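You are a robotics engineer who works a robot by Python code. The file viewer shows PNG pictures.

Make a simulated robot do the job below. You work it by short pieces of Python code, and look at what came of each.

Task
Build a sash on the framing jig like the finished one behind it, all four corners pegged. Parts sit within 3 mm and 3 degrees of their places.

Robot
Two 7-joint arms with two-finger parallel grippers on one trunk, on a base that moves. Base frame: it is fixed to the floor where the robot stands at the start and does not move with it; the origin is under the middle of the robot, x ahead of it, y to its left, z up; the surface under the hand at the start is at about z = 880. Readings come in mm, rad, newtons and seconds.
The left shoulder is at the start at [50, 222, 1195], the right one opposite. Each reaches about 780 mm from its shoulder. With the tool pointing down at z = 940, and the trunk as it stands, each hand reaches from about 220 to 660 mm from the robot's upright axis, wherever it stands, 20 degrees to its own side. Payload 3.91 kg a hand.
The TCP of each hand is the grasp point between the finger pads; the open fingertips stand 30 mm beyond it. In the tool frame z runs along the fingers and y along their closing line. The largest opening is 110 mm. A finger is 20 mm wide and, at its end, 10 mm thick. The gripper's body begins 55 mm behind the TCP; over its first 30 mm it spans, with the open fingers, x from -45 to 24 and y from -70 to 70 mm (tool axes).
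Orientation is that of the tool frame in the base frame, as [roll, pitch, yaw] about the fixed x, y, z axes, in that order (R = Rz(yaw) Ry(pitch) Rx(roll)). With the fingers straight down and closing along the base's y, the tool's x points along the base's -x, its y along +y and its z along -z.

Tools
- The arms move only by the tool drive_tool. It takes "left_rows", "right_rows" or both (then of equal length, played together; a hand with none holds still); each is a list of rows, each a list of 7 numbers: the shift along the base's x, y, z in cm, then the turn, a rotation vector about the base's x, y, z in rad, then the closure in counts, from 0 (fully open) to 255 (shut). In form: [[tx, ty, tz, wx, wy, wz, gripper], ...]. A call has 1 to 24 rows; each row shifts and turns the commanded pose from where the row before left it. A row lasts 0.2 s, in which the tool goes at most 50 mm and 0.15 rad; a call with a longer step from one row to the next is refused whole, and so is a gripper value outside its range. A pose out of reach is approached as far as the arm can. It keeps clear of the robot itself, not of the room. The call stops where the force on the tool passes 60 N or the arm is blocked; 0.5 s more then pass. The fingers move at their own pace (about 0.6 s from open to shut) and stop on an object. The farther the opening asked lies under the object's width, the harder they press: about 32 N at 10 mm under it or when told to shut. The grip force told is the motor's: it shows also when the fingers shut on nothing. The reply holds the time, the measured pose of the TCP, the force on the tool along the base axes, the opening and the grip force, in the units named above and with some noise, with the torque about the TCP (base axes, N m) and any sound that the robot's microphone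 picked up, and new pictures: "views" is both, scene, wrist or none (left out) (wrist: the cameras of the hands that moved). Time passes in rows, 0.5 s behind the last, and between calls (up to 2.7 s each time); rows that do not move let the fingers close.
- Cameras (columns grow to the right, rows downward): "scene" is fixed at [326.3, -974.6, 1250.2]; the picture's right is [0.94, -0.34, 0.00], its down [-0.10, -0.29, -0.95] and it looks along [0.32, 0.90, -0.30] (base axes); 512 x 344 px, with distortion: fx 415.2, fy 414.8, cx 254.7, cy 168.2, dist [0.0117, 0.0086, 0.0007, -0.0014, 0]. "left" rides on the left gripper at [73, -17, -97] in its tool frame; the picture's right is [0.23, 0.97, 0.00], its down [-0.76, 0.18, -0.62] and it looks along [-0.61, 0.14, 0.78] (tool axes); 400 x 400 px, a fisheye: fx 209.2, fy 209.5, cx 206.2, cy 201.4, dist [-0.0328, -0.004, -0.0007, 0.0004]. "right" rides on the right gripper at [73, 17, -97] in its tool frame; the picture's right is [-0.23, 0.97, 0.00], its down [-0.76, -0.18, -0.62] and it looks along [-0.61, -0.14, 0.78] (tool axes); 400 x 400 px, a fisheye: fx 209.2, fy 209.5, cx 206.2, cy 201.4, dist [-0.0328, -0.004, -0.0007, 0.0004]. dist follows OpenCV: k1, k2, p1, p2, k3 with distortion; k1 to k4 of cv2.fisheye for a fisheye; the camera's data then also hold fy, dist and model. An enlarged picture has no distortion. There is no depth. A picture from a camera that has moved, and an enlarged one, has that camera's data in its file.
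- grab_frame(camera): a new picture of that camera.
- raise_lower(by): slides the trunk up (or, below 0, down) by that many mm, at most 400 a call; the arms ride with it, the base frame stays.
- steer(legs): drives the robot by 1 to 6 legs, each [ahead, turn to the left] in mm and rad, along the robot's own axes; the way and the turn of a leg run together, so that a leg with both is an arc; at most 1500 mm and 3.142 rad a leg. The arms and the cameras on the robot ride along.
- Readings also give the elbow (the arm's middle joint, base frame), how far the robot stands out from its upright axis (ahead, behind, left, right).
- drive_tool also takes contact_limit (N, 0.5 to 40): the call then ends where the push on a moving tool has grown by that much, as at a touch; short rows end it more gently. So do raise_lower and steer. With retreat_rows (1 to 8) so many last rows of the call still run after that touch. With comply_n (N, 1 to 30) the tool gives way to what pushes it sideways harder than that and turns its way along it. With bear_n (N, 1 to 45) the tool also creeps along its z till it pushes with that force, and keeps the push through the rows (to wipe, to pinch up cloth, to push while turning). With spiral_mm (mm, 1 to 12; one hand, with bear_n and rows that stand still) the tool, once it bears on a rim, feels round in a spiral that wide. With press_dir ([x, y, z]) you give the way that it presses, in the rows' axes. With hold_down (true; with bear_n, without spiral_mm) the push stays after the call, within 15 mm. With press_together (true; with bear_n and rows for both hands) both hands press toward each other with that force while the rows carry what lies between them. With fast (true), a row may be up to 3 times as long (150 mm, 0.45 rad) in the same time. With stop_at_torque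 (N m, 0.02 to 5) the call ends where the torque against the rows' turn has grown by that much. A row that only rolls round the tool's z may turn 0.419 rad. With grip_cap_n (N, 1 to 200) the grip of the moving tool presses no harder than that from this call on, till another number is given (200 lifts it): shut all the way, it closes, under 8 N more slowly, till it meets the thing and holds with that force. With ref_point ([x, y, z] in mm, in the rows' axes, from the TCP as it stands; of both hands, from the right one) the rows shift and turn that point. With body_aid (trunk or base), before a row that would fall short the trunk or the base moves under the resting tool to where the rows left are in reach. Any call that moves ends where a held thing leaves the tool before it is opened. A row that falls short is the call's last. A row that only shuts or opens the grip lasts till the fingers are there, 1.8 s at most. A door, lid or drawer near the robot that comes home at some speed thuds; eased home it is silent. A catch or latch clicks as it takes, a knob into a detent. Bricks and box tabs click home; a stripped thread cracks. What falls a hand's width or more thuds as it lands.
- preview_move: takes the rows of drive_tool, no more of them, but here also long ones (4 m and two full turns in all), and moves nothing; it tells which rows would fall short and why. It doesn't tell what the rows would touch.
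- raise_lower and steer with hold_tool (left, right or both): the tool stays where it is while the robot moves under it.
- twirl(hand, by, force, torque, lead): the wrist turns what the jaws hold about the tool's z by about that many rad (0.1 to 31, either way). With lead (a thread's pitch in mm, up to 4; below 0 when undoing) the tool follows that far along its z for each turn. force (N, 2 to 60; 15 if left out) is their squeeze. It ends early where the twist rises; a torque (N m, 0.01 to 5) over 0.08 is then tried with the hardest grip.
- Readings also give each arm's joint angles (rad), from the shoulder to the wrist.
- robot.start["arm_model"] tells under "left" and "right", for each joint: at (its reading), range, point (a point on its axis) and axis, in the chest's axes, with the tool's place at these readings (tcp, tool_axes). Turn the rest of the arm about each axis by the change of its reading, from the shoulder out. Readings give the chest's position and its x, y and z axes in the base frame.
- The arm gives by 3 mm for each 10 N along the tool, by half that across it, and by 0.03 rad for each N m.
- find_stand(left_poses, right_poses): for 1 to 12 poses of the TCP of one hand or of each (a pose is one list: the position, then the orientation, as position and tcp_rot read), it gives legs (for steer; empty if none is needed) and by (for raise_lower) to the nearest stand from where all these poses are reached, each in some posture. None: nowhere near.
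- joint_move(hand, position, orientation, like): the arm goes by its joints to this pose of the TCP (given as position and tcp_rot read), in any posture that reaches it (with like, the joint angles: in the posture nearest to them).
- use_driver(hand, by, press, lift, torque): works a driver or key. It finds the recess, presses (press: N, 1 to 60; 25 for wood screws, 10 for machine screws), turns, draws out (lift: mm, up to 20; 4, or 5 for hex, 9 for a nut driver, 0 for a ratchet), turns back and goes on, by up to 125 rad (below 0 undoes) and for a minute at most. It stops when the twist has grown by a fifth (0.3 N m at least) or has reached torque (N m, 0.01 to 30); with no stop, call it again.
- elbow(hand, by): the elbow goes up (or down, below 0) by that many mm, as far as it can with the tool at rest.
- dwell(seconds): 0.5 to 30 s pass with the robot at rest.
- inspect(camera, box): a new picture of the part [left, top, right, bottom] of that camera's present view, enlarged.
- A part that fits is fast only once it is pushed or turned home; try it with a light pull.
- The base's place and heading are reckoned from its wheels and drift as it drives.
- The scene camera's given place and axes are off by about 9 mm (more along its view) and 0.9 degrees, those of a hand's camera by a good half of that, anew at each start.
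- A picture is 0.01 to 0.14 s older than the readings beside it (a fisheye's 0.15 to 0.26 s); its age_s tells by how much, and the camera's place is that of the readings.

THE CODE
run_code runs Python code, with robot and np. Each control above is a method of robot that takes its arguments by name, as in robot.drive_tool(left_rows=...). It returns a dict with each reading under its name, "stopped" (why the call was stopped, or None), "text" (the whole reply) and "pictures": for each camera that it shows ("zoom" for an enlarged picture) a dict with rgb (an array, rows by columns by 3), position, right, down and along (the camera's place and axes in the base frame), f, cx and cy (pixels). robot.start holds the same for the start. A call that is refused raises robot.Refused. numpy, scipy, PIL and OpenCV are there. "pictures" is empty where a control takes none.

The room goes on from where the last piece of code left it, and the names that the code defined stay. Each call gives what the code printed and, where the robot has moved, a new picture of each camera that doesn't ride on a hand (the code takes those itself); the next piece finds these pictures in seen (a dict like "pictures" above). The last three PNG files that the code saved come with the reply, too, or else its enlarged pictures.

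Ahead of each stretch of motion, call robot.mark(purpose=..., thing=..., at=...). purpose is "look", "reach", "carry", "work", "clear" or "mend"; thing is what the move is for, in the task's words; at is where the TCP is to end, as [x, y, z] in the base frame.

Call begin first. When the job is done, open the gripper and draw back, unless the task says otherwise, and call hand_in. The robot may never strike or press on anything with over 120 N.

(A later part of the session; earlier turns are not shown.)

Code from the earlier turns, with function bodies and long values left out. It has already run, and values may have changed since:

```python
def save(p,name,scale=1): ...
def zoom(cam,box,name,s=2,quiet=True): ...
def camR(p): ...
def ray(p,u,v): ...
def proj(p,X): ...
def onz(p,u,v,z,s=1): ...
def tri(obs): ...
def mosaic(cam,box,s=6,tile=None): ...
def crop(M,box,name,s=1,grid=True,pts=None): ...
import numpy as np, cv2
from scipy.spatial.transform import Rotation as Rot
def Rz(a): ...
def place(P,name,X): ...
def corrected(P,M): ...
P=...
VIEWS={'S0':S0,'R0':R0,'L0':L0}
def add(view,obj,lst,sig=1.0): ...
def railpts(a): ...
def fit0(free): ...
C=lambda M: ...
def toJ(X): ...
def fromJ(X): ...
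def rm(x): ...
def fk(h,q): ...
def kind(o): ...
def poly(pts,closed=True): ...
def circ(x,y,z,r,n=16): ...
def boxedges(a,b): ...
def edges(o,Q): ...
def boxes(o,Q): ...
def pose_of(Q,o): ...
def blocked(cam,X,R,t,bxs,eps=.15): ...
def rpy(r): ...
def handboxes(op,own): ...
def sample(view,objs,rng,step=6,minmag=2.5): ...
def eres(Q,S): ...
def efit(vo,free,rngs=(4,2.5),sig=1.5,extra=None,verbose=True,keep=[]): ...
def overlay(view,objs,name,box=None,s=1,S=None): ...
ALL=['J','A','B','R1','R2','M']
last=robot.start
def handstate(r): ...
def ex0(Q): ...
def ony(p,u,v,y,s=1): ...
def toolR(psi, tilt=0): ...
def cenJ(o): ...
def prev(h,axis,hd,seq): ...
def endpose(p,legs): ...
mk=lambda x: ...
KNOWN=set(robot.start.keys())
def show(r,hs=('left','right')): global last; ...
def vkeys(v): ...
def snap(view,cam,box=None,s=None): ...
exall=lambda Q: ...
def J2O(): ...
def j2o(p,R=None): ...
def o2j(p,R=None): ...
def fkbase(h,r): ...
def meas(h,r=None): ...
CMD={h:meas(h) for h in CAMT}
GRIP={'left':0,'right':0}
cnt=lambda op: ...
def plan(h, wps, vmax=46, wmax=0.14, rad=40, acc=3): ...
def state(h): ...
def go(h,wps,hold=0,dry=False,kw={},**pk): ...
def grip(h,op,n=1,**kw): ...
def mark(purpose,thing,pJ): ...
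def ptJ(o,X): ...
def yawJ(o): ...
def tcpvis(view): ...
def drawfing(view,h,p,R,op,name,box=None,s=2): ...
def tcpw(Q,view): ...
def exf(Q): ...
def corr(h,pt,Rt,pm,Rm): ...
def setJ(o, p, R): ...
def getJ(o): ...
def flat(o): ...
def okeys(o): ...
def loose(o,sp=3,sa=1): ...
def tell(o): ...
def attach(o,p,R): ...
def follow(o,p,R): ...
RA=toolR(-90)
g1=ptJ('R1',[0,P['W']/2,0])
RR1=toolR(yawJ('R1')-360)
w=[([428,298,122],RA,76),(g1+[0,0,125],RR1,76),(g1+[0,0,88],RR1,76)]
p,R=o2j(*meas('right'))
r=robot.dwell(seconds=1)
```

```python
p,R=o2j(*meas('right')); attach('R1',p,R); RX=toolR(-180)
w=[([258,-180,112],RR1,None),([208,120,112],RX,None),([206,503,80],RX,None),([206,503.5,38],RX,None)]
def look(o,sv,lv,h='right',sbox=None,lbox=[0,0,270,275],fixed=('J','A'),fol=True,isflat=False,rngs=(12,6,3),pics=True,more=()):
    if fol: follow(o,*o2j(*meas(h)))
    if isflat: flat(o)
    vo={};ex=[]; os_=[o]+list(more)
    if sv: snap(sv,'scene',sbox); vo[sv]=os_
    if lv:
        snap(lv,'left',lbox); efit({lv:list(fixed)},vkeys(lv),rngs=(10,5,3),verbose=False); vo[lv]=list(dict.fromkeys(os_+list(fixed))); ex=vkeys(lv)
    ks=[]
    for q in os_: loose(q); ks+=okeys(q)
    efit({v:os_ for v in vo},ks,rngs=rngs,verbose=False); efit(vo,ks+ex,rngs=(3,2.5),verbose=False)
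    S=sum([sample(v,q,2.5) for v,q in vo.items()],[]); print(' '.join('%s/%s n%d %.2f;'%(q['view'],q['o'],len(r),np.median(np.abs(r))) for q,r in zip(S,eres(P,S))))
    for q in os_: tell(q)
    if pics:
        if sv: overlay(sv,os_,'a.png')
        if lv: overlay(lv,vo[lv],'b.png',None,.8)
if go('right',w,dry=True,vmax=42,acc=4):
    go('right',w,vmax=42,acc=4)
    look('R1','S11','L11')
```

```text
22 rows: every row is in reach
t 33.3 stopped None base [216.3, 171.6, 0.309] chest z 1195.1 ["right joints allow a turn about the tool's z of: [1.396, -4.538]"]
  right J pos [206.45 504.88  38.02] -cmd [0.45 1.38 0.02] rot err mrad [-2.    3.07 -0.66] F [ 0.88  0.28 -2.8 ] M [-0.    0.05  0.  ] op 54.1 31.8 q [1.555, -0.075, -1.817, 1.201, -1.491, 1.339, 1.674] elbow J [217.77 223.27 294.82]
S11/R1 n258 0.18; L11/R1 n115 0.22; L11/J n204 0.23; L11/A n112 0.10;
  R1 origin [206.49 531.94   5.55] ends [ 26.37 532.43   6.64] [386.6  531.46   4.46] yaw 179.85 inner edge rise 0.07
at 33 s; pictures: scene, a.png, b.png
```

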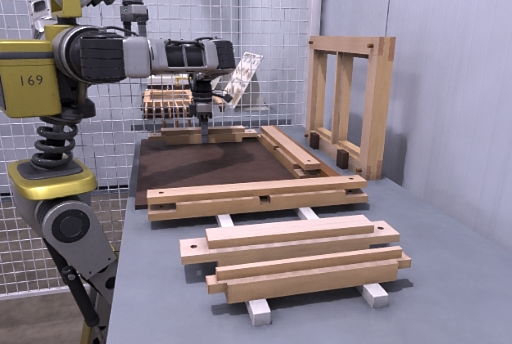

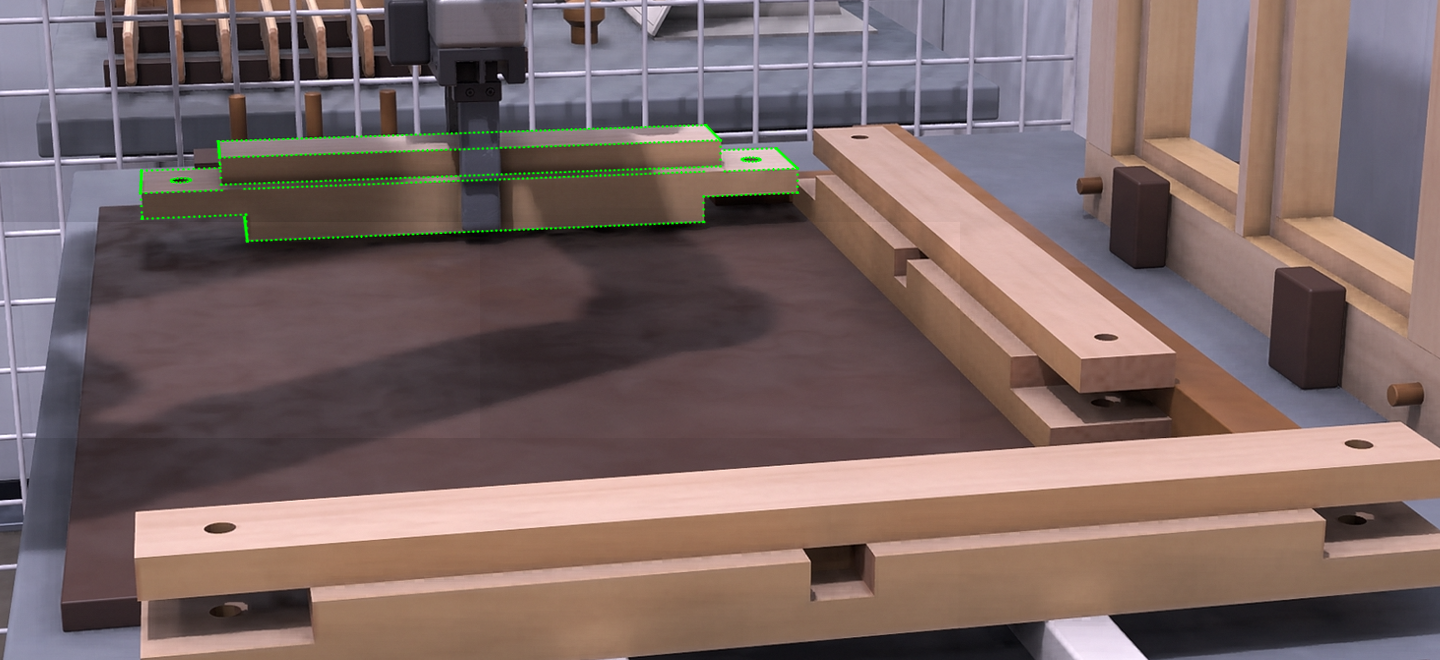

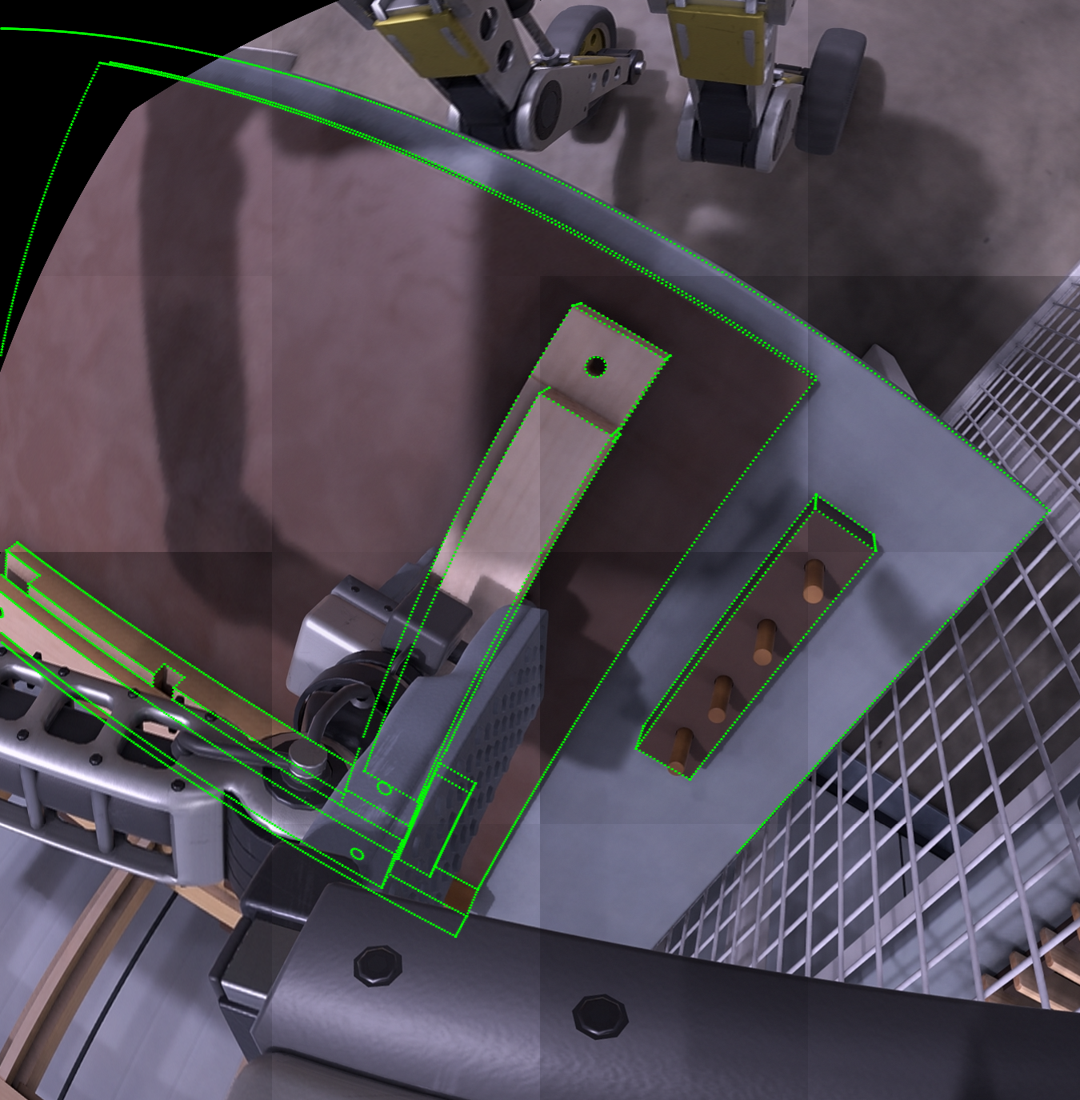

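```python
def tw(R,rx=0,ry=0,rz=0): return Rot.from_rotvec(np.array([rx,ry,rz])/1e3).as_matrix()@R
R1c=tw(RX,ry=-4)
go('right',[([211,503.5,31.3],R1c,None)],vmax=4,acc=1)
mark('work','left rail',[271,503.5,32])
go('right',[([220,503.5,31.3],R1c,None),([223,502.5,31.3],R1c,None),([236,502.5,31.3],R1c,None)],vmax=4,acc=1,rad=1,kw=dict(contact_limit=12))
look('R1','S12','L12',sbox=[125,105,305,159],lbox=[60,30,270,200],fixed=('J',),pics=False)
overlay('S12',['R1'],'a.png',[400,60,1000,260],2)
```

```text
t 34.0 stopped None base [216.3, 171.6, 0.309] chest z 1195.2 ["right joints allow a turn about the tool's z of: [1.396, -4.538]"]
  right J pos [211.06 504.96  32.14] -cmd [0.06 1.46 0.84] rot err mrad [-1.88  0.84  0.37] F [-0.62 -0.86 -0.2 ] M [0.04 0.16 0.07] op 54.1 31.7 q [1.546, -0.075, -1.826, 1.185, -1.499, 1.332, 1.66] elbow J [215.16 223.32 288.42]
t 36.0 stopped stopped in row 7 (right hand): the force on the tool changed by as much as was asked; the commanded pose now lies on the row's line, as far along as the tool got base [216.4, 171.6, 0.309] chest z 1195.1 ["right joints allow a turn about the tool's z of: [1.396, -4.538]", "stopped in row 7 (right hand): the force on the tool changed by as much as was asked; the commanded pose now lies on the row's line, as far along as the tool got"]
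  right J pos [223.64 502.06  32.23] -cmd [-12.36  -0.44   0.93] rot err mrad [-0.8   5.76  6.25] F [-3.14 -0.8   0.4 ] M [0.06 0.06 0.02] op 54.1 32.2 q [1.541, -0.07, -1.82, 1.145, -1.492, 1.335, 1.607] elbow J [216.96 223.39 285.22]
S12/R1 n265 0.17; L12/R1 n105 0.13; L12/J n196 0.18;
  R1 origin [224.23 530.53  -0.01] ends [ 44.12 529.03  -0.08] [404.35 532.02   0.05] yaw 180.47 inner edge rise -0.01
at 36 s; pictures: scene, a.png
```

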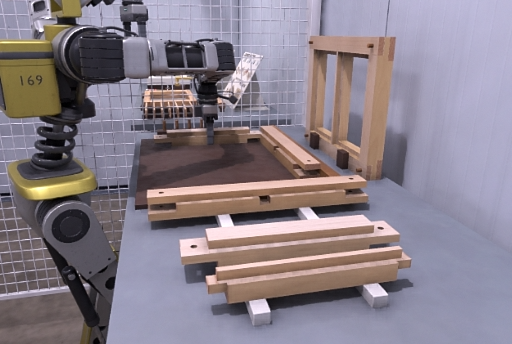

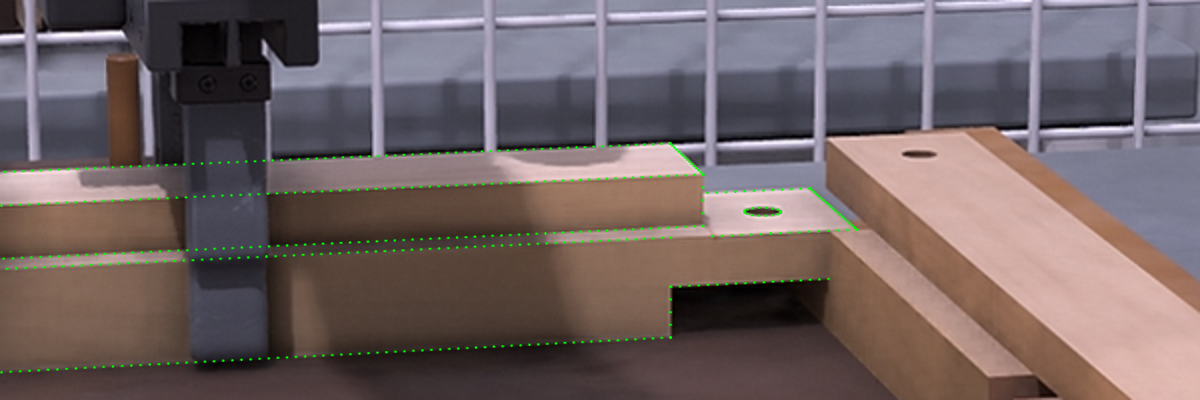

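```python
def go(h,wps,hold=0,dry=False,kw={},**pk):
    rows,end,g=plan(h,wps,**pk); rows+=[[0,0,0,0,0,0,g]]*hold
    if dry:
        q=rows if len(rows)<=24 else [[float(v) for v in [*np.sum([x[:3] for x in rows[i:i+2]],0),*np.sum([x[3:6] for x in rows[i:i+2]],0),rows[i][6]]] for i in range(0,len(rows),2)]
        t=robot.preview_move(**{h+'_rows':q})['text']; print(len(rows),'rows:',t); return t.startswith('every')
    for i in range(0,len(rows),24):
        r=robot.drive_tool(**{h+'_rows':rows[i:i+24]},**kw); show(r,())
        if r['stopped']: break
    if not r['stopped']: CMD[h]=end
    elif "row's line" in r['stopped']:
        pm=meas(h)[0]; p,R=CMD[h]; best=(1e9,)
        for w in rows:
            d=np.array(w[:3])*10; t=np.clip((pm-p)@d/max(d@d,1e-9),0,1); e=np.linalg.norm(p+t*d-pm)
            if e<best[0]: best=(e,p+t*d,Rot.from_rotvec(np.array(w[3:6])*t).as_matrix()@R)
            p=p+d;R=Rot.from_rotvec(w[3:6]).as_matrix()@R
        CMD[h]=best[1:]
    else: CMD[h]=meas(h)
    GRIP[h]=g; state(h); return r
def show(r,hs=('left','right')):
    global last; last=r
    print('t',r['time_s'],'chest z',r['chest position'][2],[l for l in r['text'].split('\n') if l.split(':')[0] not in KNOWN and 'joints allow' not in l and 'mean force' not in l])
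    for h in hs: print(' ',h,r[h+'_position'],r[h+'_tcp_rot'],'F',r[h+'_ft_force'],'M',r[h+'_moment'],'op',r[h+'_opening'],r[h+'_finger_force'],'q',r[h+'_joint angles'],'elb',r[h+'_elbow'])
CMD['right']=j2o([223.64,502.5,31.3],R1c)
R1c=tw(RX,ry=-4,rz=-9)
go('right',[([223.2,502.5,31.5],R1c,None),([240,502.6,31.3],R1c,None)],vmax=4,wmax=.006,acc=1,rad=0.1,kw=dict(contact_limit=12))
look('R1','S13','L13',sbox=[125,105,305,159],lbox=[60,30,270,200],fixed=('J',),pics=False)
overlay('S13',['R1'],'a.png',[400,60,1000,260],2)
```

```text
t 37.6 chest z 1195.1 []
  right J pos [240.81 502.75  32.55] -cmd [0.81 0.15 1.25] rot err mrad [-1.05  2.24  3.09] F [-0.59 -0.16  0.3 ] M [ 0.03 -0.26  0.05] op 54.1 31.7 q [1.536, -0.07, -1.819, 1.086, -1.489, 1.339, 1.562] elbow J [213.61 223.77 286.22]
S13/R1 n239 0.11; L13/R1 n105 0.15; L13/J n195 0.21;
  R1 origin [241.96 530.42  -0.01] ends [ 61.84 531.26  -0.14] [422.07 529.58   0.13] yaw 179.73 inner edge rise -0.08
at 38 s; pictures: scene, a.png
```

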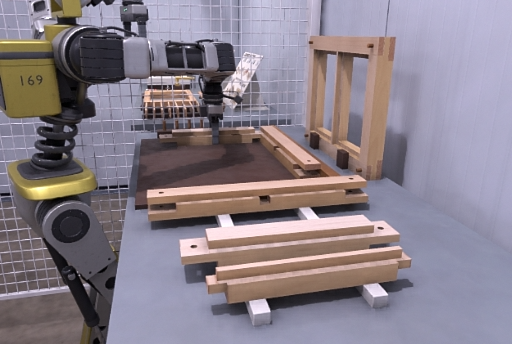

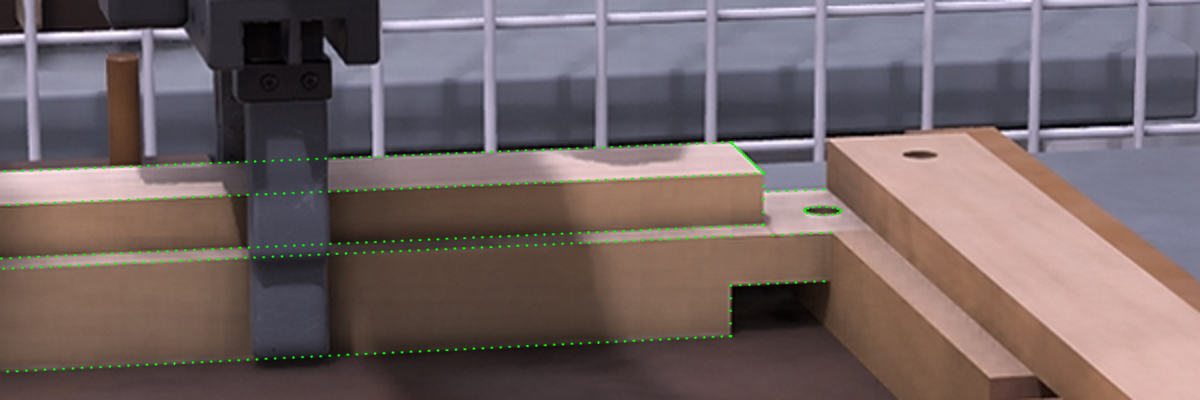

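```python
R1c=tw(RX,ry=-2,rz=-6)
go('right',[([264,502.8,31.6],R1c,None),([274,502.8,31.6],R1c,None)],vmax=4,acc=1,rad=0.1,hold=2,kw=dict(contact_limit=32))
look('R1','S14','L14',fixed=('J',),pics=False,more=('A',))
overlay('S14',['R1','A'],'a.png',[400,60,1000,260],2); crop(VIEWS['S14'],[700,100,960,260],'b.png',4)
```

```text
t 40.0 chest z 1192.7 []
  right J pos [270.53 503.63  31.66] -cmd [-3.47  0.83  0.06] rot err mrad [-1.08  1.83  0.14] F [-9.82 -3.23  0.69] M [ 0.09 -0.11 -0.12] op 54.1 31.5 q [1.518, -0.089, -1.81, 0.944, -1.473, 1.353, 1.442] elbow J [216.63 226.77 281.12]
S14/R1 n217 0.14; S14/A n305 0.09; L14/R1 n91 0.13; L14/A n154 0.12; L14/J n216 0.20;
  R1 origin [270.83 531.07  -0.03] ends [ 90.71 531.68   0.  ] [450.95 530.45  -0.06] yaw 179.80 inner edge rise -0.05
  A origin [450.97 299.32   0.  ] ends [451.05 529.73   0.  ] [450.89  68.91   0.  ] yaw 89.98 inner edge rise 0.00
at 40 s; pictures: scene, a.png, b.png
```

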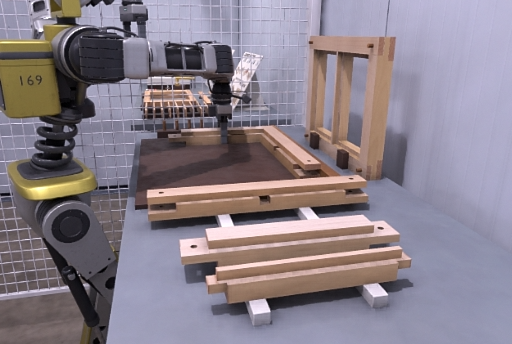

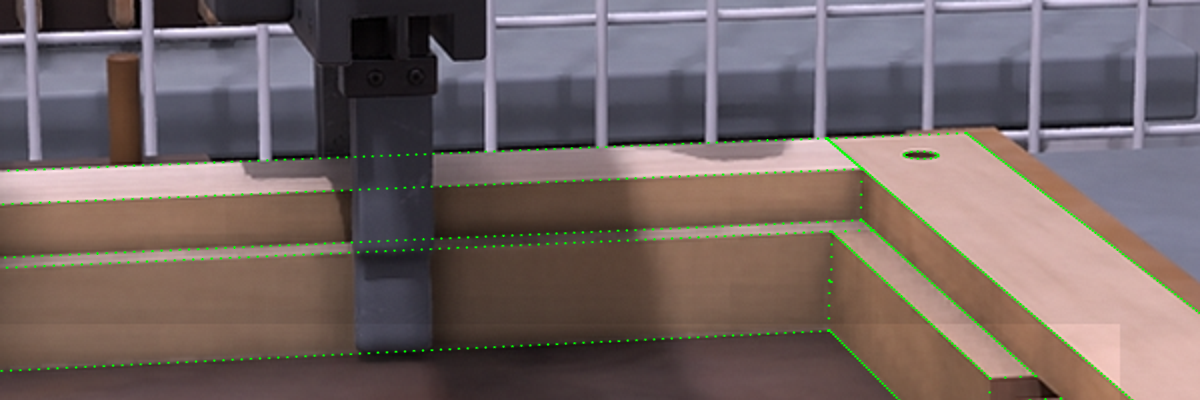

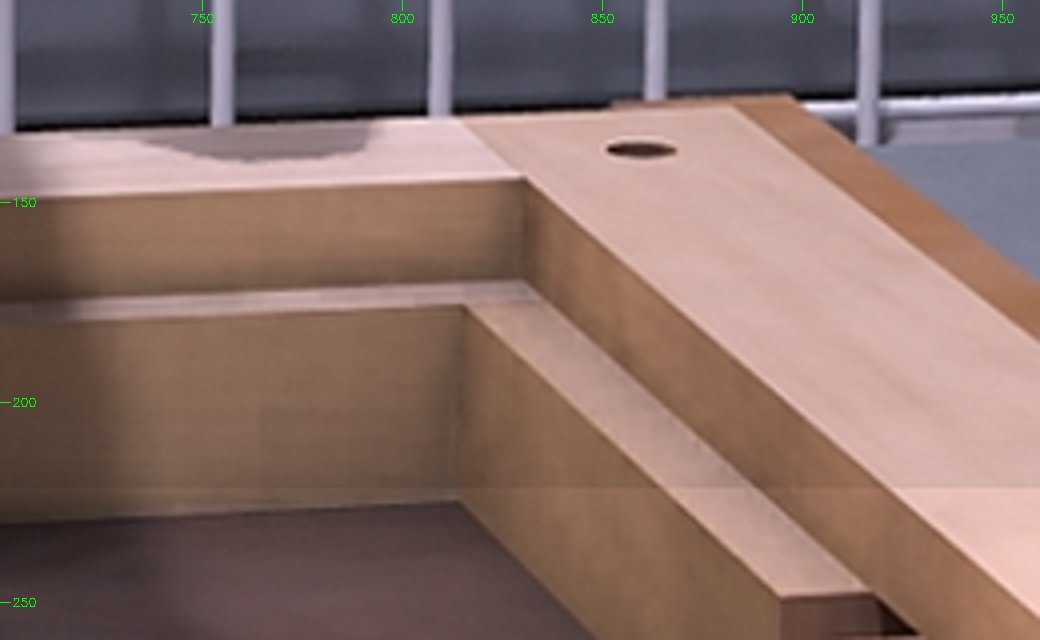

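```python
flat('R1')
mark('clear','left rail',[268,503,115])
go('right',[([271.5,503.2,31.6],R1c,76)],vmax=3,acc=1,hold=1)
gM=ptJ('M',[0,0,0]); RM=toolR(yawJ('M')-360); print(gM)
w=[([268,503,122],RX,76),(gM+[1,0,120],RM,62),(gM+[1,0,86],RM,62)]
if go('right',w,dry=True):
    mark('reach','glazing bar',gM+[0,0,34]); go('right',w)
    snap('R15v','right',s=4)
    efit({'R15v':['B','R2','M']},vkeys('R15v'),rngs=(25,12,6,3)); p,R=tcpvis('R15v'); print(p,Rot.from_matrix(R@RM.T).as_rotvec()*1e3)
    overlay('R15v',['B','R2','M'],'a.png',None,.6)
    look('R1',None,'L15',fixed=('J',),fol=False,more=('A',))
```

```text
t 40.7 chest z 1193.1 []
  right J pos [273.79 503.5   30.99] -cmd [ 2.29  0.3  -0.61] rot err mrad [-1.5  1.5 -0.9] F [0.38 0.24 0.4 ] M [-0.03 -0.02 -0.02] op 76.0 0.0 q [1.517, -0.091, -1.81, 0.932, -1.475, 1.353, 1.431] elbow J [210.86 228.33 281.02]
[ 260.23 -375.96    7.95]
24 rows: every row is in reach
t 45.9 chest z 1194.9 []
  right J pos [ 263.27 -374.96   94.99] -cmd [2.04 1.   1.04] rot err mrad [-1.09  4.8  -1.38] F [ 0.99 -0.91 -0.2 ] M [-0.01  0.04 -0.01] op 63.9 0.0 q [1.833, 1.855, -1.754, 0.955, -1.672, 1.588, -0.492] elbow J [  18.62 -224.77  280.42]
R15v/B n89 0.22; R15v/R2 n98 0.29; R15v/M n157 0.30;
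R15v.r0=0.12(0.03); R15v.r1=0.07(0.06); R15v.r2=-0.10(0.03); R15v.t0=2.63(0.29); R15v.t1=-1.23(0.08); R15v.t2=-0.67(0.14)
[ 265.53 -376.04   94.83] [ 0.48  5.11 -3.19]
L15/R1 n90 0.14; L15/A n154 0.07; L15/J n236 0.15;
  R1 origin [270.7  530.96   0.  ] ends [ 90.58 531.54   0.  ] [450.82 530.37   0.  ] yaw 179.81 inner edge rise 0.00
  A origin [450.88 299.64   0.  ] ends [450.57 530.05   0.  ] [451.19  69.23   0.  ] yaw 90.08 inner edge rise 0.00
at 46 s; pictures: scene, a.png, b.png
```

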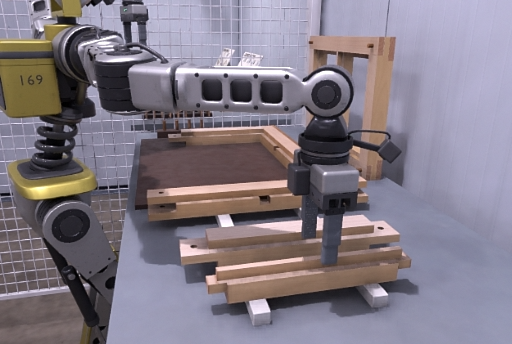

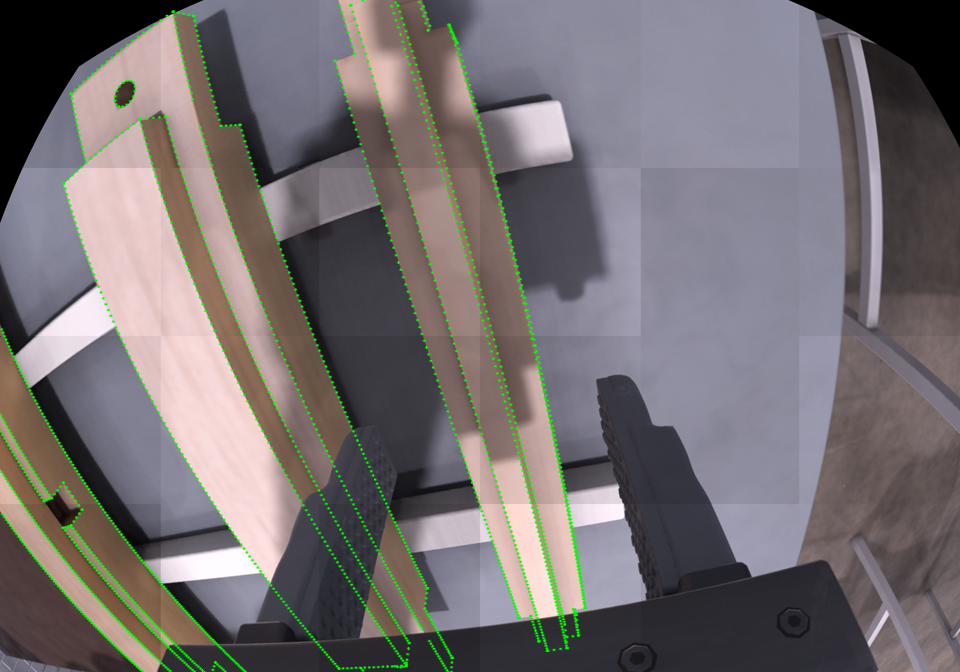

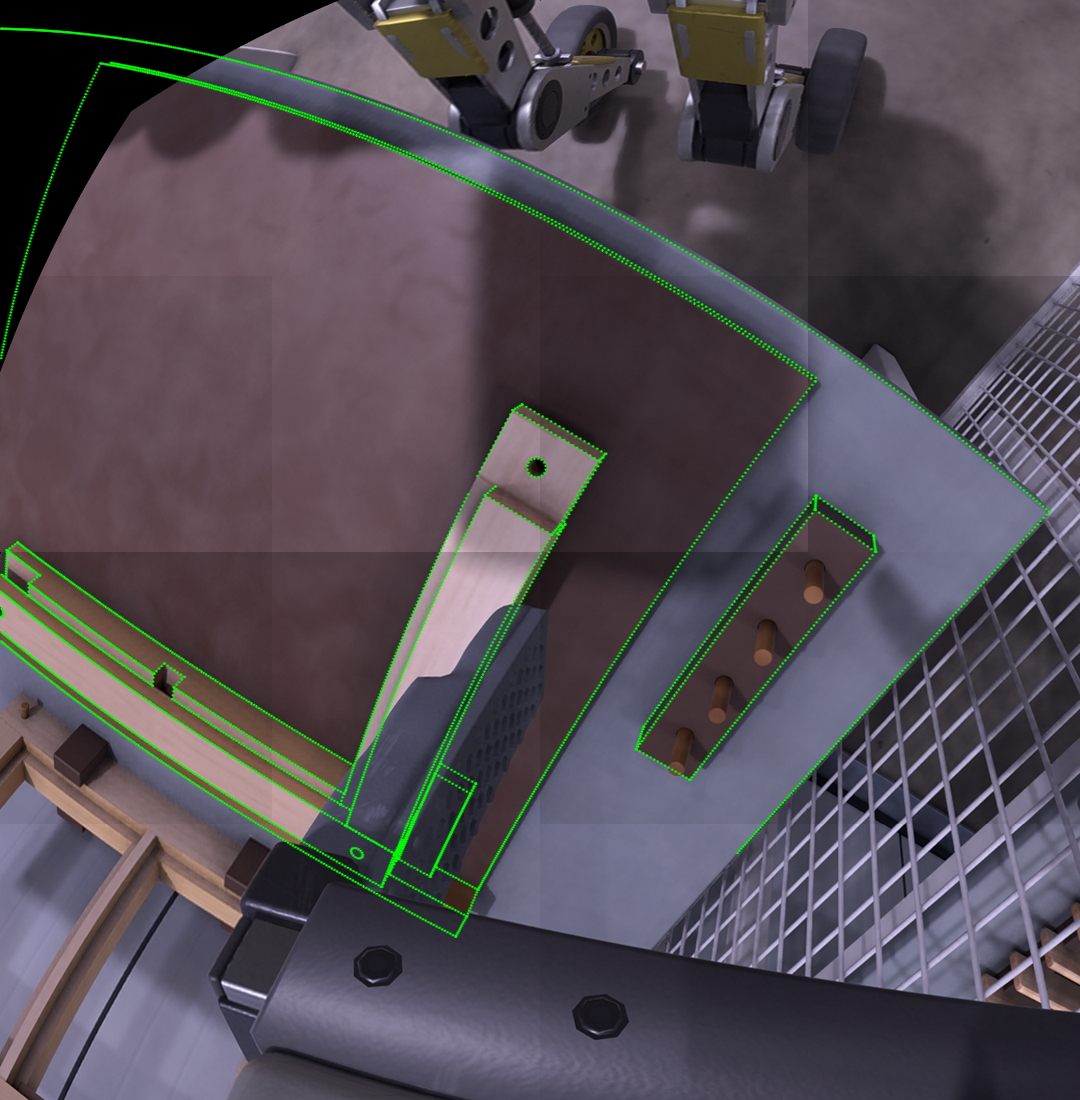

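```python
loose('A'); efit({'S14':['A'],'L15':['A']},okeys('A'),rngs=(3,),verbose=False)
go('right',[(gM+[-2,0,32.5],tw(RM,ry=-2,rz=2),52)],vmax=30)
r=grip('right',0)
p,R=o2j(*meas('right')); attach('M',np.array([p[0]+1,gM[1],p[2]]),RM)
if 31<r['right_opening']<37:
    mark('carry','glazing bar',[238,299.5,32])
    w=[([256,-375,112],RM,None),([232,100,112],RX,None),([234,299,70],RX,None),([235,299,37],RX,None)]
    go('right',w,vmax=42,acc=4)
    look('M','S16','L16',fixed=('J','A','R1'))
```

```text
t 47.2 chest z 1194.1 []
  right J pos [ 259.68 -375.28   40.75] -cmd [1.45 0.68 0.3 ] rot err mrad [-3.71 -0.41 -4.3 ] F [0.1  0.01 0.  ] M [-0.02 -0.03  0.02] op 53.9 0.1 q [1.878, 1.862, -1.991, 0.946, -1.571, 1.415, -0.496] elbow J [  18.22 -221.69  274.42]
t 47.7 chest z 1194.1 []
  right J pos [ 260.19 -375.29   41.44] -cmd [1.96 0.67 0.99] rot err mrad [-2.52 -1.07  3.23] F [ 0.09 -0.14  0.08] M [0.03 0.02 0.04] op 33.6 31.8 q [1.878, 1.862, -1.988, 0.946, -1.571, 1.417, -0.503] elbow J [  18.22 -221.69  274.42]
t 52.5 chest z 1193.2 []
  right J pos [236.13 301.21  37.82] -cmd [1.13 2.21 0.82] rot err mrad [-2.59  1.97 -0.92] F [ 0.26 -0.58 -1.9 ] M [ 0.   -0.02  0.01] op 33.7 31.8 q [1.621, 0.62, -1.883, 1.923, -1.628, 1.295, 1.71] elbow J [256.35  27.34 307.32]
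S16/M n186 0.12; L16/M n107 0.24; L16/J n225 0.15; L16/A n11 0.19; L16/R1 n87 0.13;
  M origin [234.45 300.26   4.54] ends [ 83.46 300.77   5.26] [385.44 299.75   3.82] yaw 179.81 inner edge rise -0.12
at 53 s; pictures: scene, a.png, b.png
```

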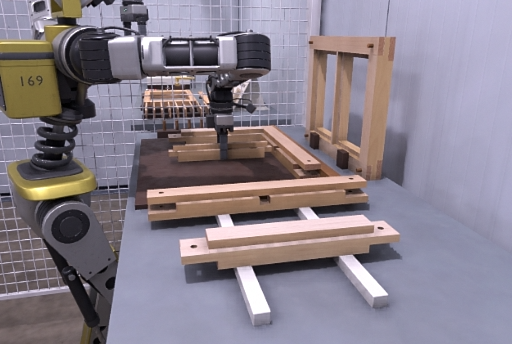

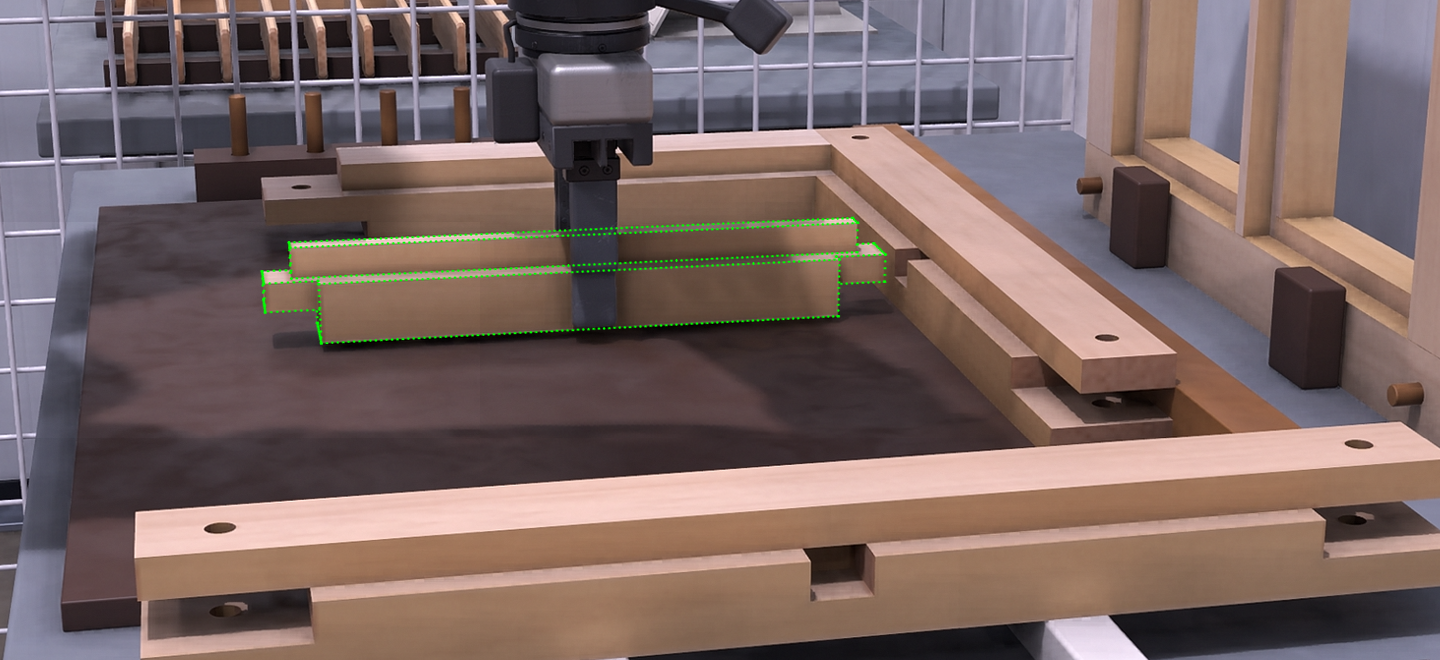

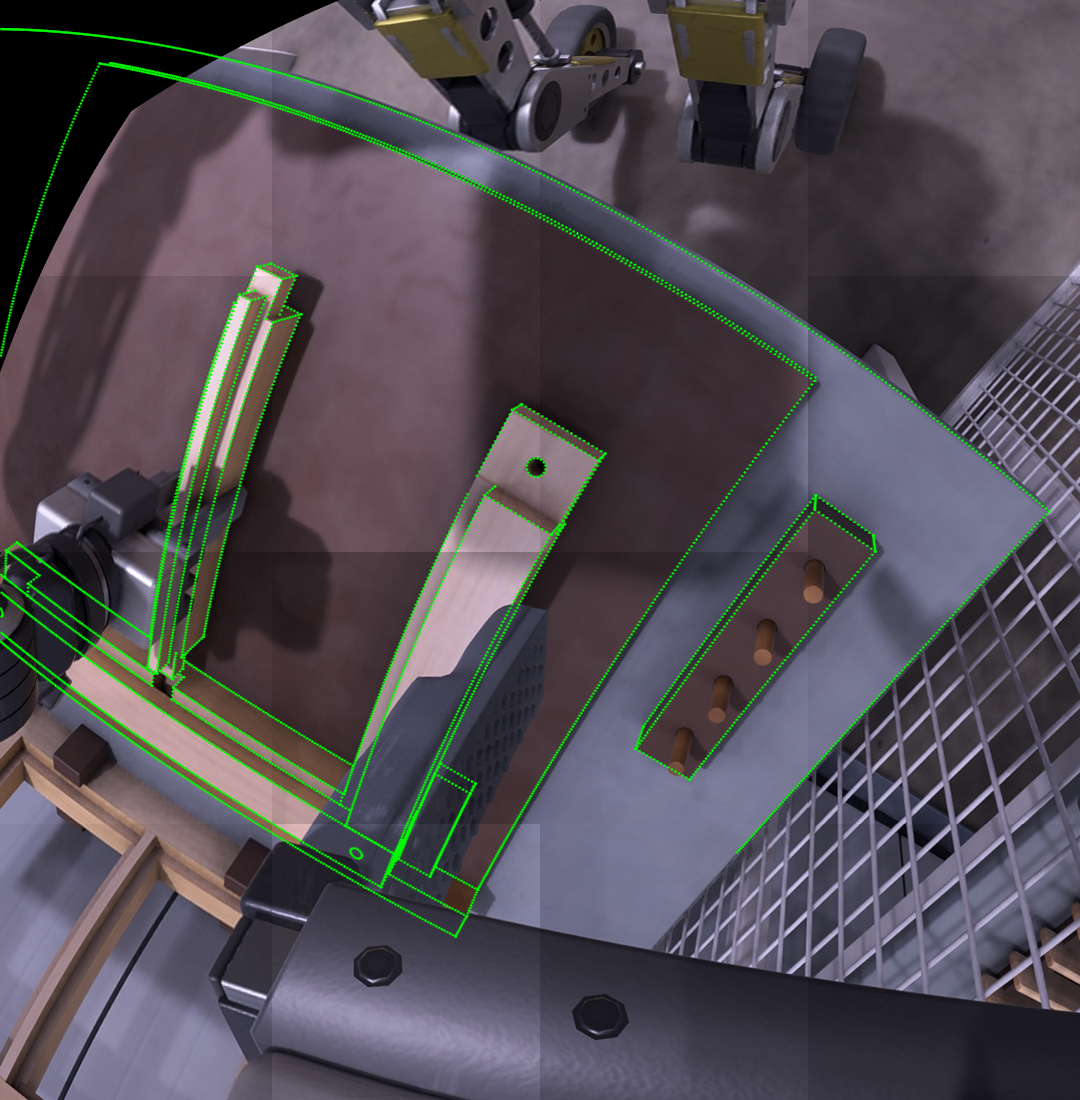

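```python
tell('A')
Mc=tw(RX,ry=-4)
go('right',[([240,298.9,31.8],Mc,None)],vmax=4,acc=1)
mark('work','glazing bar',[272,300,33])
go('right',[([254,298.9,31.8],Mc,None)],vmax=3,acc=1,kw=dict(contact_limit=6))
look('M','S17','L17',sbox=[125,105,365,215],lbox=[0,30,270,235],fixed=('J','R1'),pics=False,more=('A',))
crop(VIEWS['S17'],[780,190,980,340],'a.png',4); crop(VIEWS['L17'],[130,600,330,780],'b.png',4)
```

```text
A origin [450.98 299.35   0.  ] ends [451.03 529.76   0.  ] [450.92  68.95   0.  ] yaw 89.99 inner edge rise 0.00
t 53.3 chest z 1193.3 []
  right J pos [242.8  300.61  32.83] -cmd [2.8  1.71 1.03] rot err mrad [-1.39  3.07 -0.2 ] F [-0.03 -0.71  3.  ] M [-0.04  0.07  0.02] op 33.7 32.1 q [1.613, 0.621, -1.887, 1.906, -1.637, 1.286, 1.693] elbow J [253.71  23.48 305.02]
t 54.3 chest z 1193.2 ["stopped in row 3 (right hand): the force on the tool changed by as much as was asked; the commanded pose now lies on the row's line, as far along as the tool got"]
  right J pos [244.97 301.08  33.87] -cmd [0.   2.18 2.07] rot err mrad [-0.12  1.21 -0.55] F [ 1.08  0.3  -0.4 ] M [ 0.02 -0.04  0.01] op 33.7 31.7 q [1.613, 0.621, -1.885, 1.897, -1.635, 1.288, 1.686] elbow J [255.7   26.78 305.22]
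S17/M n184 0.12; S17/A n290 0.09; L17/M n108 0.21; L17/A n9 0.17; L17/J n216 0.18; L17/R1 n90 0.12;
  M origin [242.49 300.4    0.04] ends [ 91.5  300.63   0.02] [393.48 300.16   0.07] yaw 179.91 inner edge rise -0.01
  A origin [450.97 299.17   0.  ] ends [451.09 529.58   0.  ] [450.84  68.76   0.  ] yaw 89.97 inner edge rise 0.00
at 54 s; pictures: scene, a.png, b.png
```

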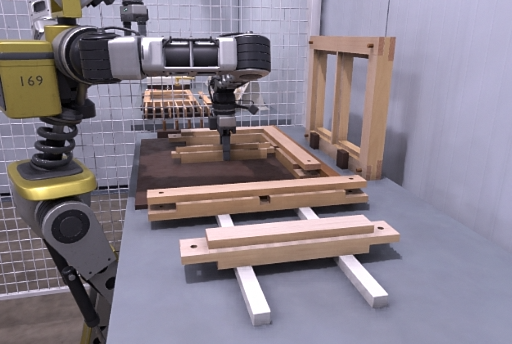

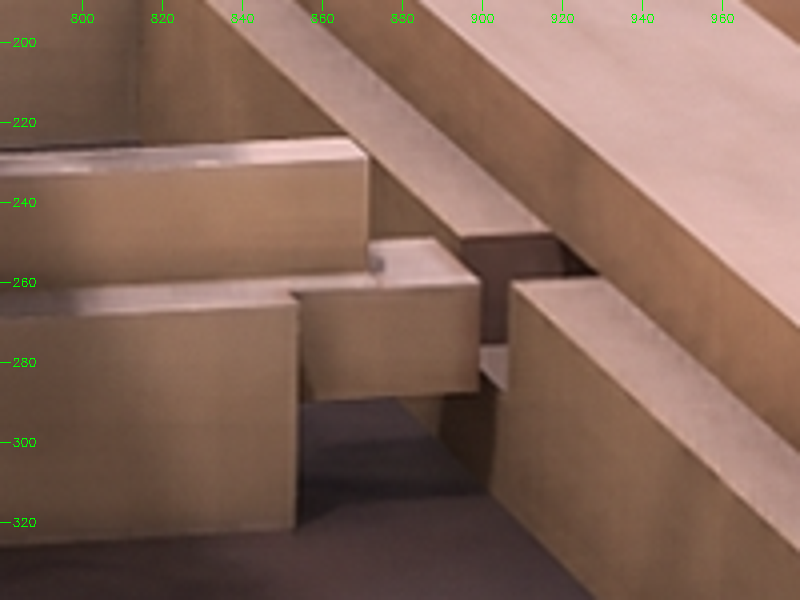

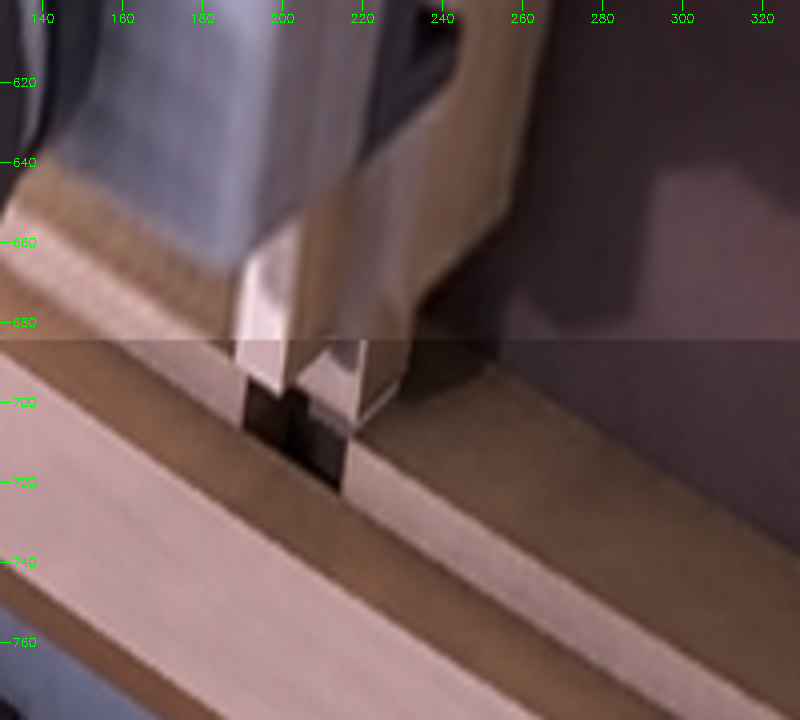

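```python
Mc=tw(RX,ry=-3,rz=-1)
go('right',[([246,298.0,32.4],Mc,None),([260,298.0,32.2],Mc,None)],vmax=3,acc=1,rad=.2,kw=dict(contact_limit=12))
look('M','S18','L18',sbox=[125,105,365,215],lbox=[0,30,270,235],fixed=('J','R1'),pics=False,more=('A',))
crop(VIEWS['S18'],[780,190,980,340],'a.png',4); crop(VIEWS['L18'],[130,600,330,780],'b.png',4)
```

```text
t 55.9 chest z 1193.3 []
  right J pos [258.68 300.14  32.99] -cmd [-1.32  2.14  0.79] rot err mrad [0.25 1.99 0.94] F [-2.   -0.09  3.3 ] M [ 0.01 -0.01  0.02] op 33.7 31.9 q [1.609, 0.627, -1.88, 1.852, -1.623, 1.288, 1.632] elbow J [248.61  22.19 306.72]
S18/M n182 0.15; S18/A n271 0.08; L18/M n97 0.26; L18/A n9 0.23; L18/J n221 0.17; L18/R1 n90 0.11;
  M origin [256.15 299.08   0.09] ends [105.16 298.93   0.06] [407.15 299.23   0.12] yaw 180.06 inner edge rise -0.05
  A origin [450.94 299.21   0.  ] ends [451.07 529.62   0.  ] [450.82  68.8    0.  ] yaw 89.97 inner edge rise 0.00
at 56 s; pictures: scene, a.png, b.png
```

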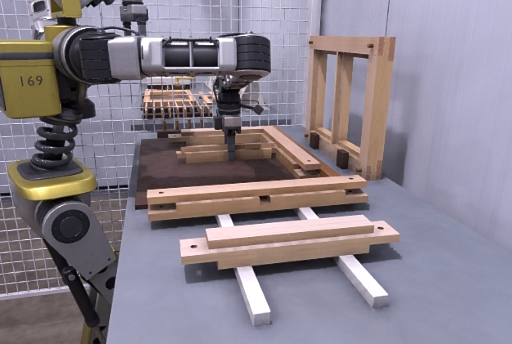

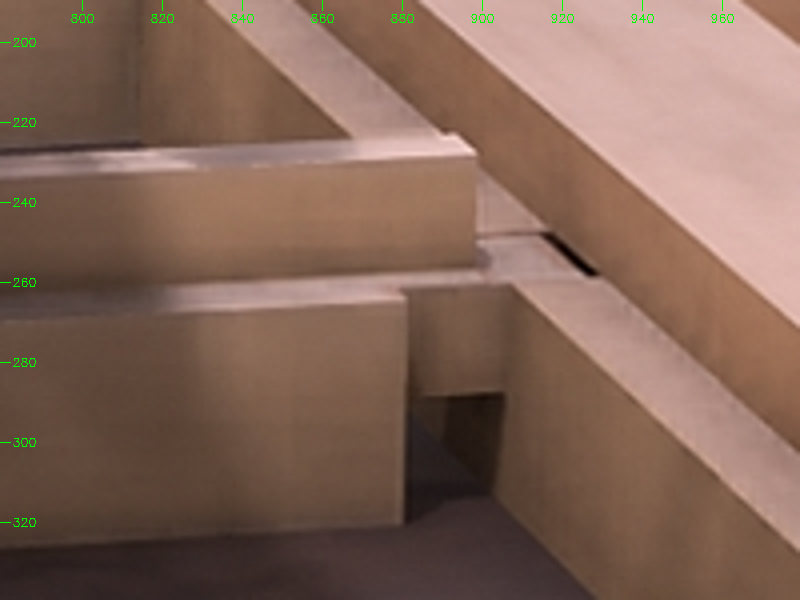

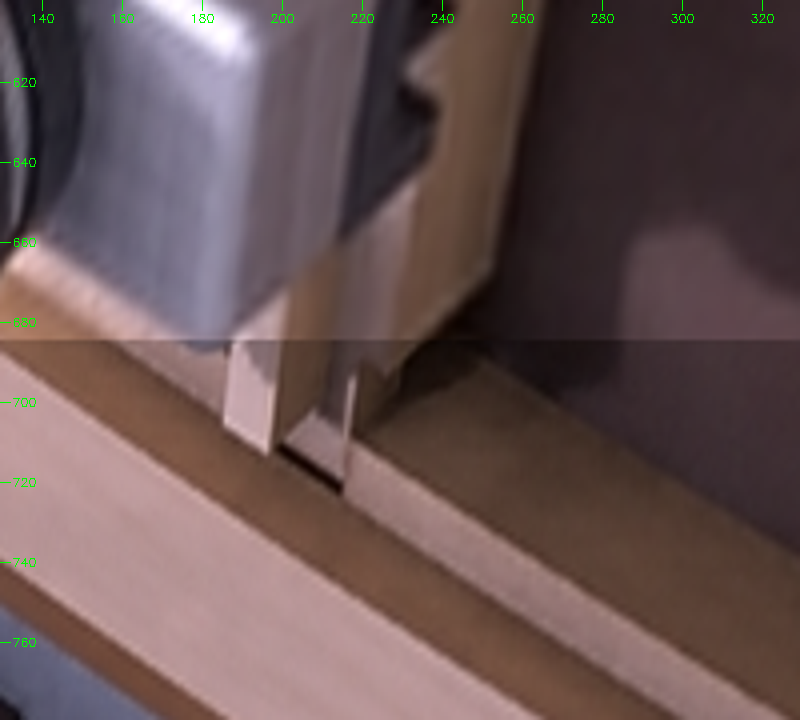

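```python
go('right',[([277,298.6,32.3],Mc,None)],vmax=4,acc=1,hold=1,kw=dict(contact_limit=28))
look('M','S19','L19',sbox=[125,105,365,215],lbox=[0,30,270,235],fixed=('J','R1'),pics=False,more=('A',))
crop(VIEWS['S19'],[780,190,980,340],'a.png',4)
```

```text
t 57.3 chest z 1193.0 []
  right J pos [272.94 300.88  33.17] -cmd [-4.06  2.28  0.87] rot err mrad [-0.    3.07 -0.45] F [-7.12 -1.18  4.  ] M [ 0.04  0.04 -0.07] op 33.7 32.2 q [1.604, 0.625, -1.873, 1.794, -1.606, 1.292, 1.576] elbow J [254.7   23.57 299.42]
S19/M n168 0.17; S19/A n250 0.08; L19/M n107 0.23; L19/A n8 0.11; L19/J n223 0.21; L19/R1 n92 0.14;
  M origin [270.84 299.26   0.1 ] ends [119.84 299.31   0.07] [421.83 299.21   0.12] yaw 179.98 inner edge rise 0.00
  A origin [450.97 299.24   0.  ] ends [451.09 529.65   0.  ] [450.86  68.83   0.  ] yaw 89.97 inner edge rise 0.00
at 57 s; pictures: scene, a.png
```

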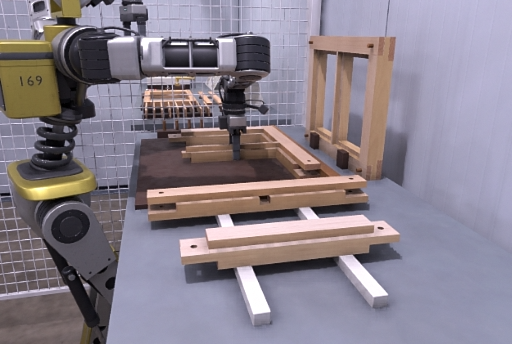

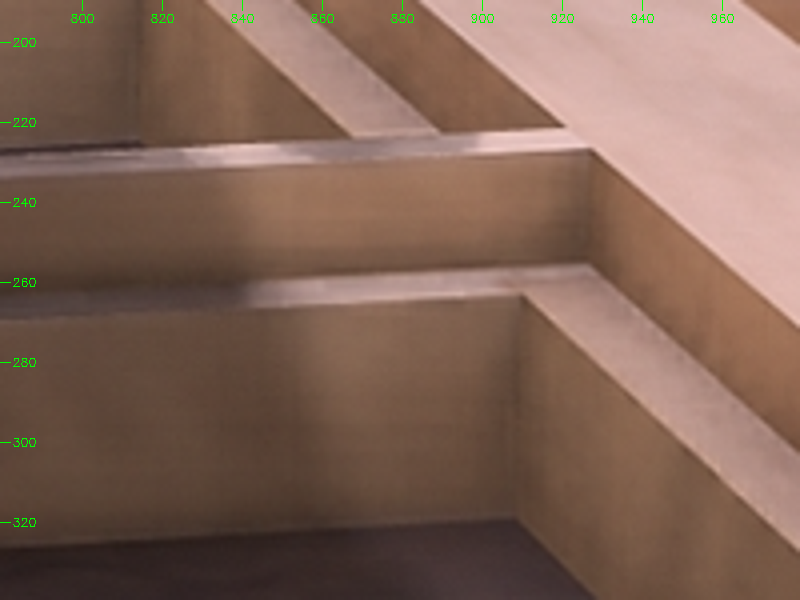

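```python
flat('M')
mark('clear','glazing bar',[272,298,120])
go('right',[([273.5,298.8,32.6],Mc,62)],vmax=4,acc=1,hold=1)
g2=ptJ('R2',[0,P['W']/2,0]); RR2=toolR(yawJ('R2')-360); print(g2)
w=[([272,298.5,122],RX,70),(g2+[0,0,115],RR2,76),(g2+[-1,0,33],RR2,76)]
if go('right',w,dry=True):
    mark('reach','right rail',g2+[0,0,33]); go('right',w)
    snap('R20v','right',s=4)
    efit({'R20v':['B','R2']},vkeys('R20v'),rngs=(30,15,6,3)); p,R=tcpvis('R20v'); print(p,Rot.from_matrix(R@RR2.T).as_rotvec()*1e3)
    overlay('R20v',['B','R2'],'a.png',None,.6)
```

```text
t 58.0 chest z 1193.0 []
  right J pos [272.46 299.81  31.54] -cmd [-1.04  1.01 -1.06] rot err mrad [-2.04  2.6  -1.18] F [-0.73  0.33  0.  ] M [ 0.   -0.01 -0.06] op 61.6 0.0 q [1.602, 0.625, -1.873, 1.798, -1.611, 1.29, 1.583] elbow J [254.65  23.06 302.72]
[ 260.24 -280.85    7.95]
18 rows: every row is in reach
t 62.1 chest z 1193.9 []
  right J pos [ 258.66 -279.44   40.59] -cmd [-0.58  1.41 -0.36] rot err mrad [1.16 1.63 1.06] F [ 0.88 -0.82 -0.5 ] M [ 0.   -0.02  0.02] op 76.0 0.1 q [1.897, 2.009, -1.948, 1.449, -1.695, 1.478, -0.113] elbow J [ -24.54 -223.06  260.12]
R20v/B n57 0.22; R20v/R2 n64 0.25;
R20v.r0=0.11(0.04); R20v.r1=0.07(0.08); R20v.r2=-0.10(0.04); R20v.t0=0.32(0.77); R20v.t1=-1.34(0.11); R20v.t2=0.03(0.14)
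[ 259.2  -280.51   41.19] [ 2.48  2.6  -0.48]
at 62 s; pictures: scene, a.png
```

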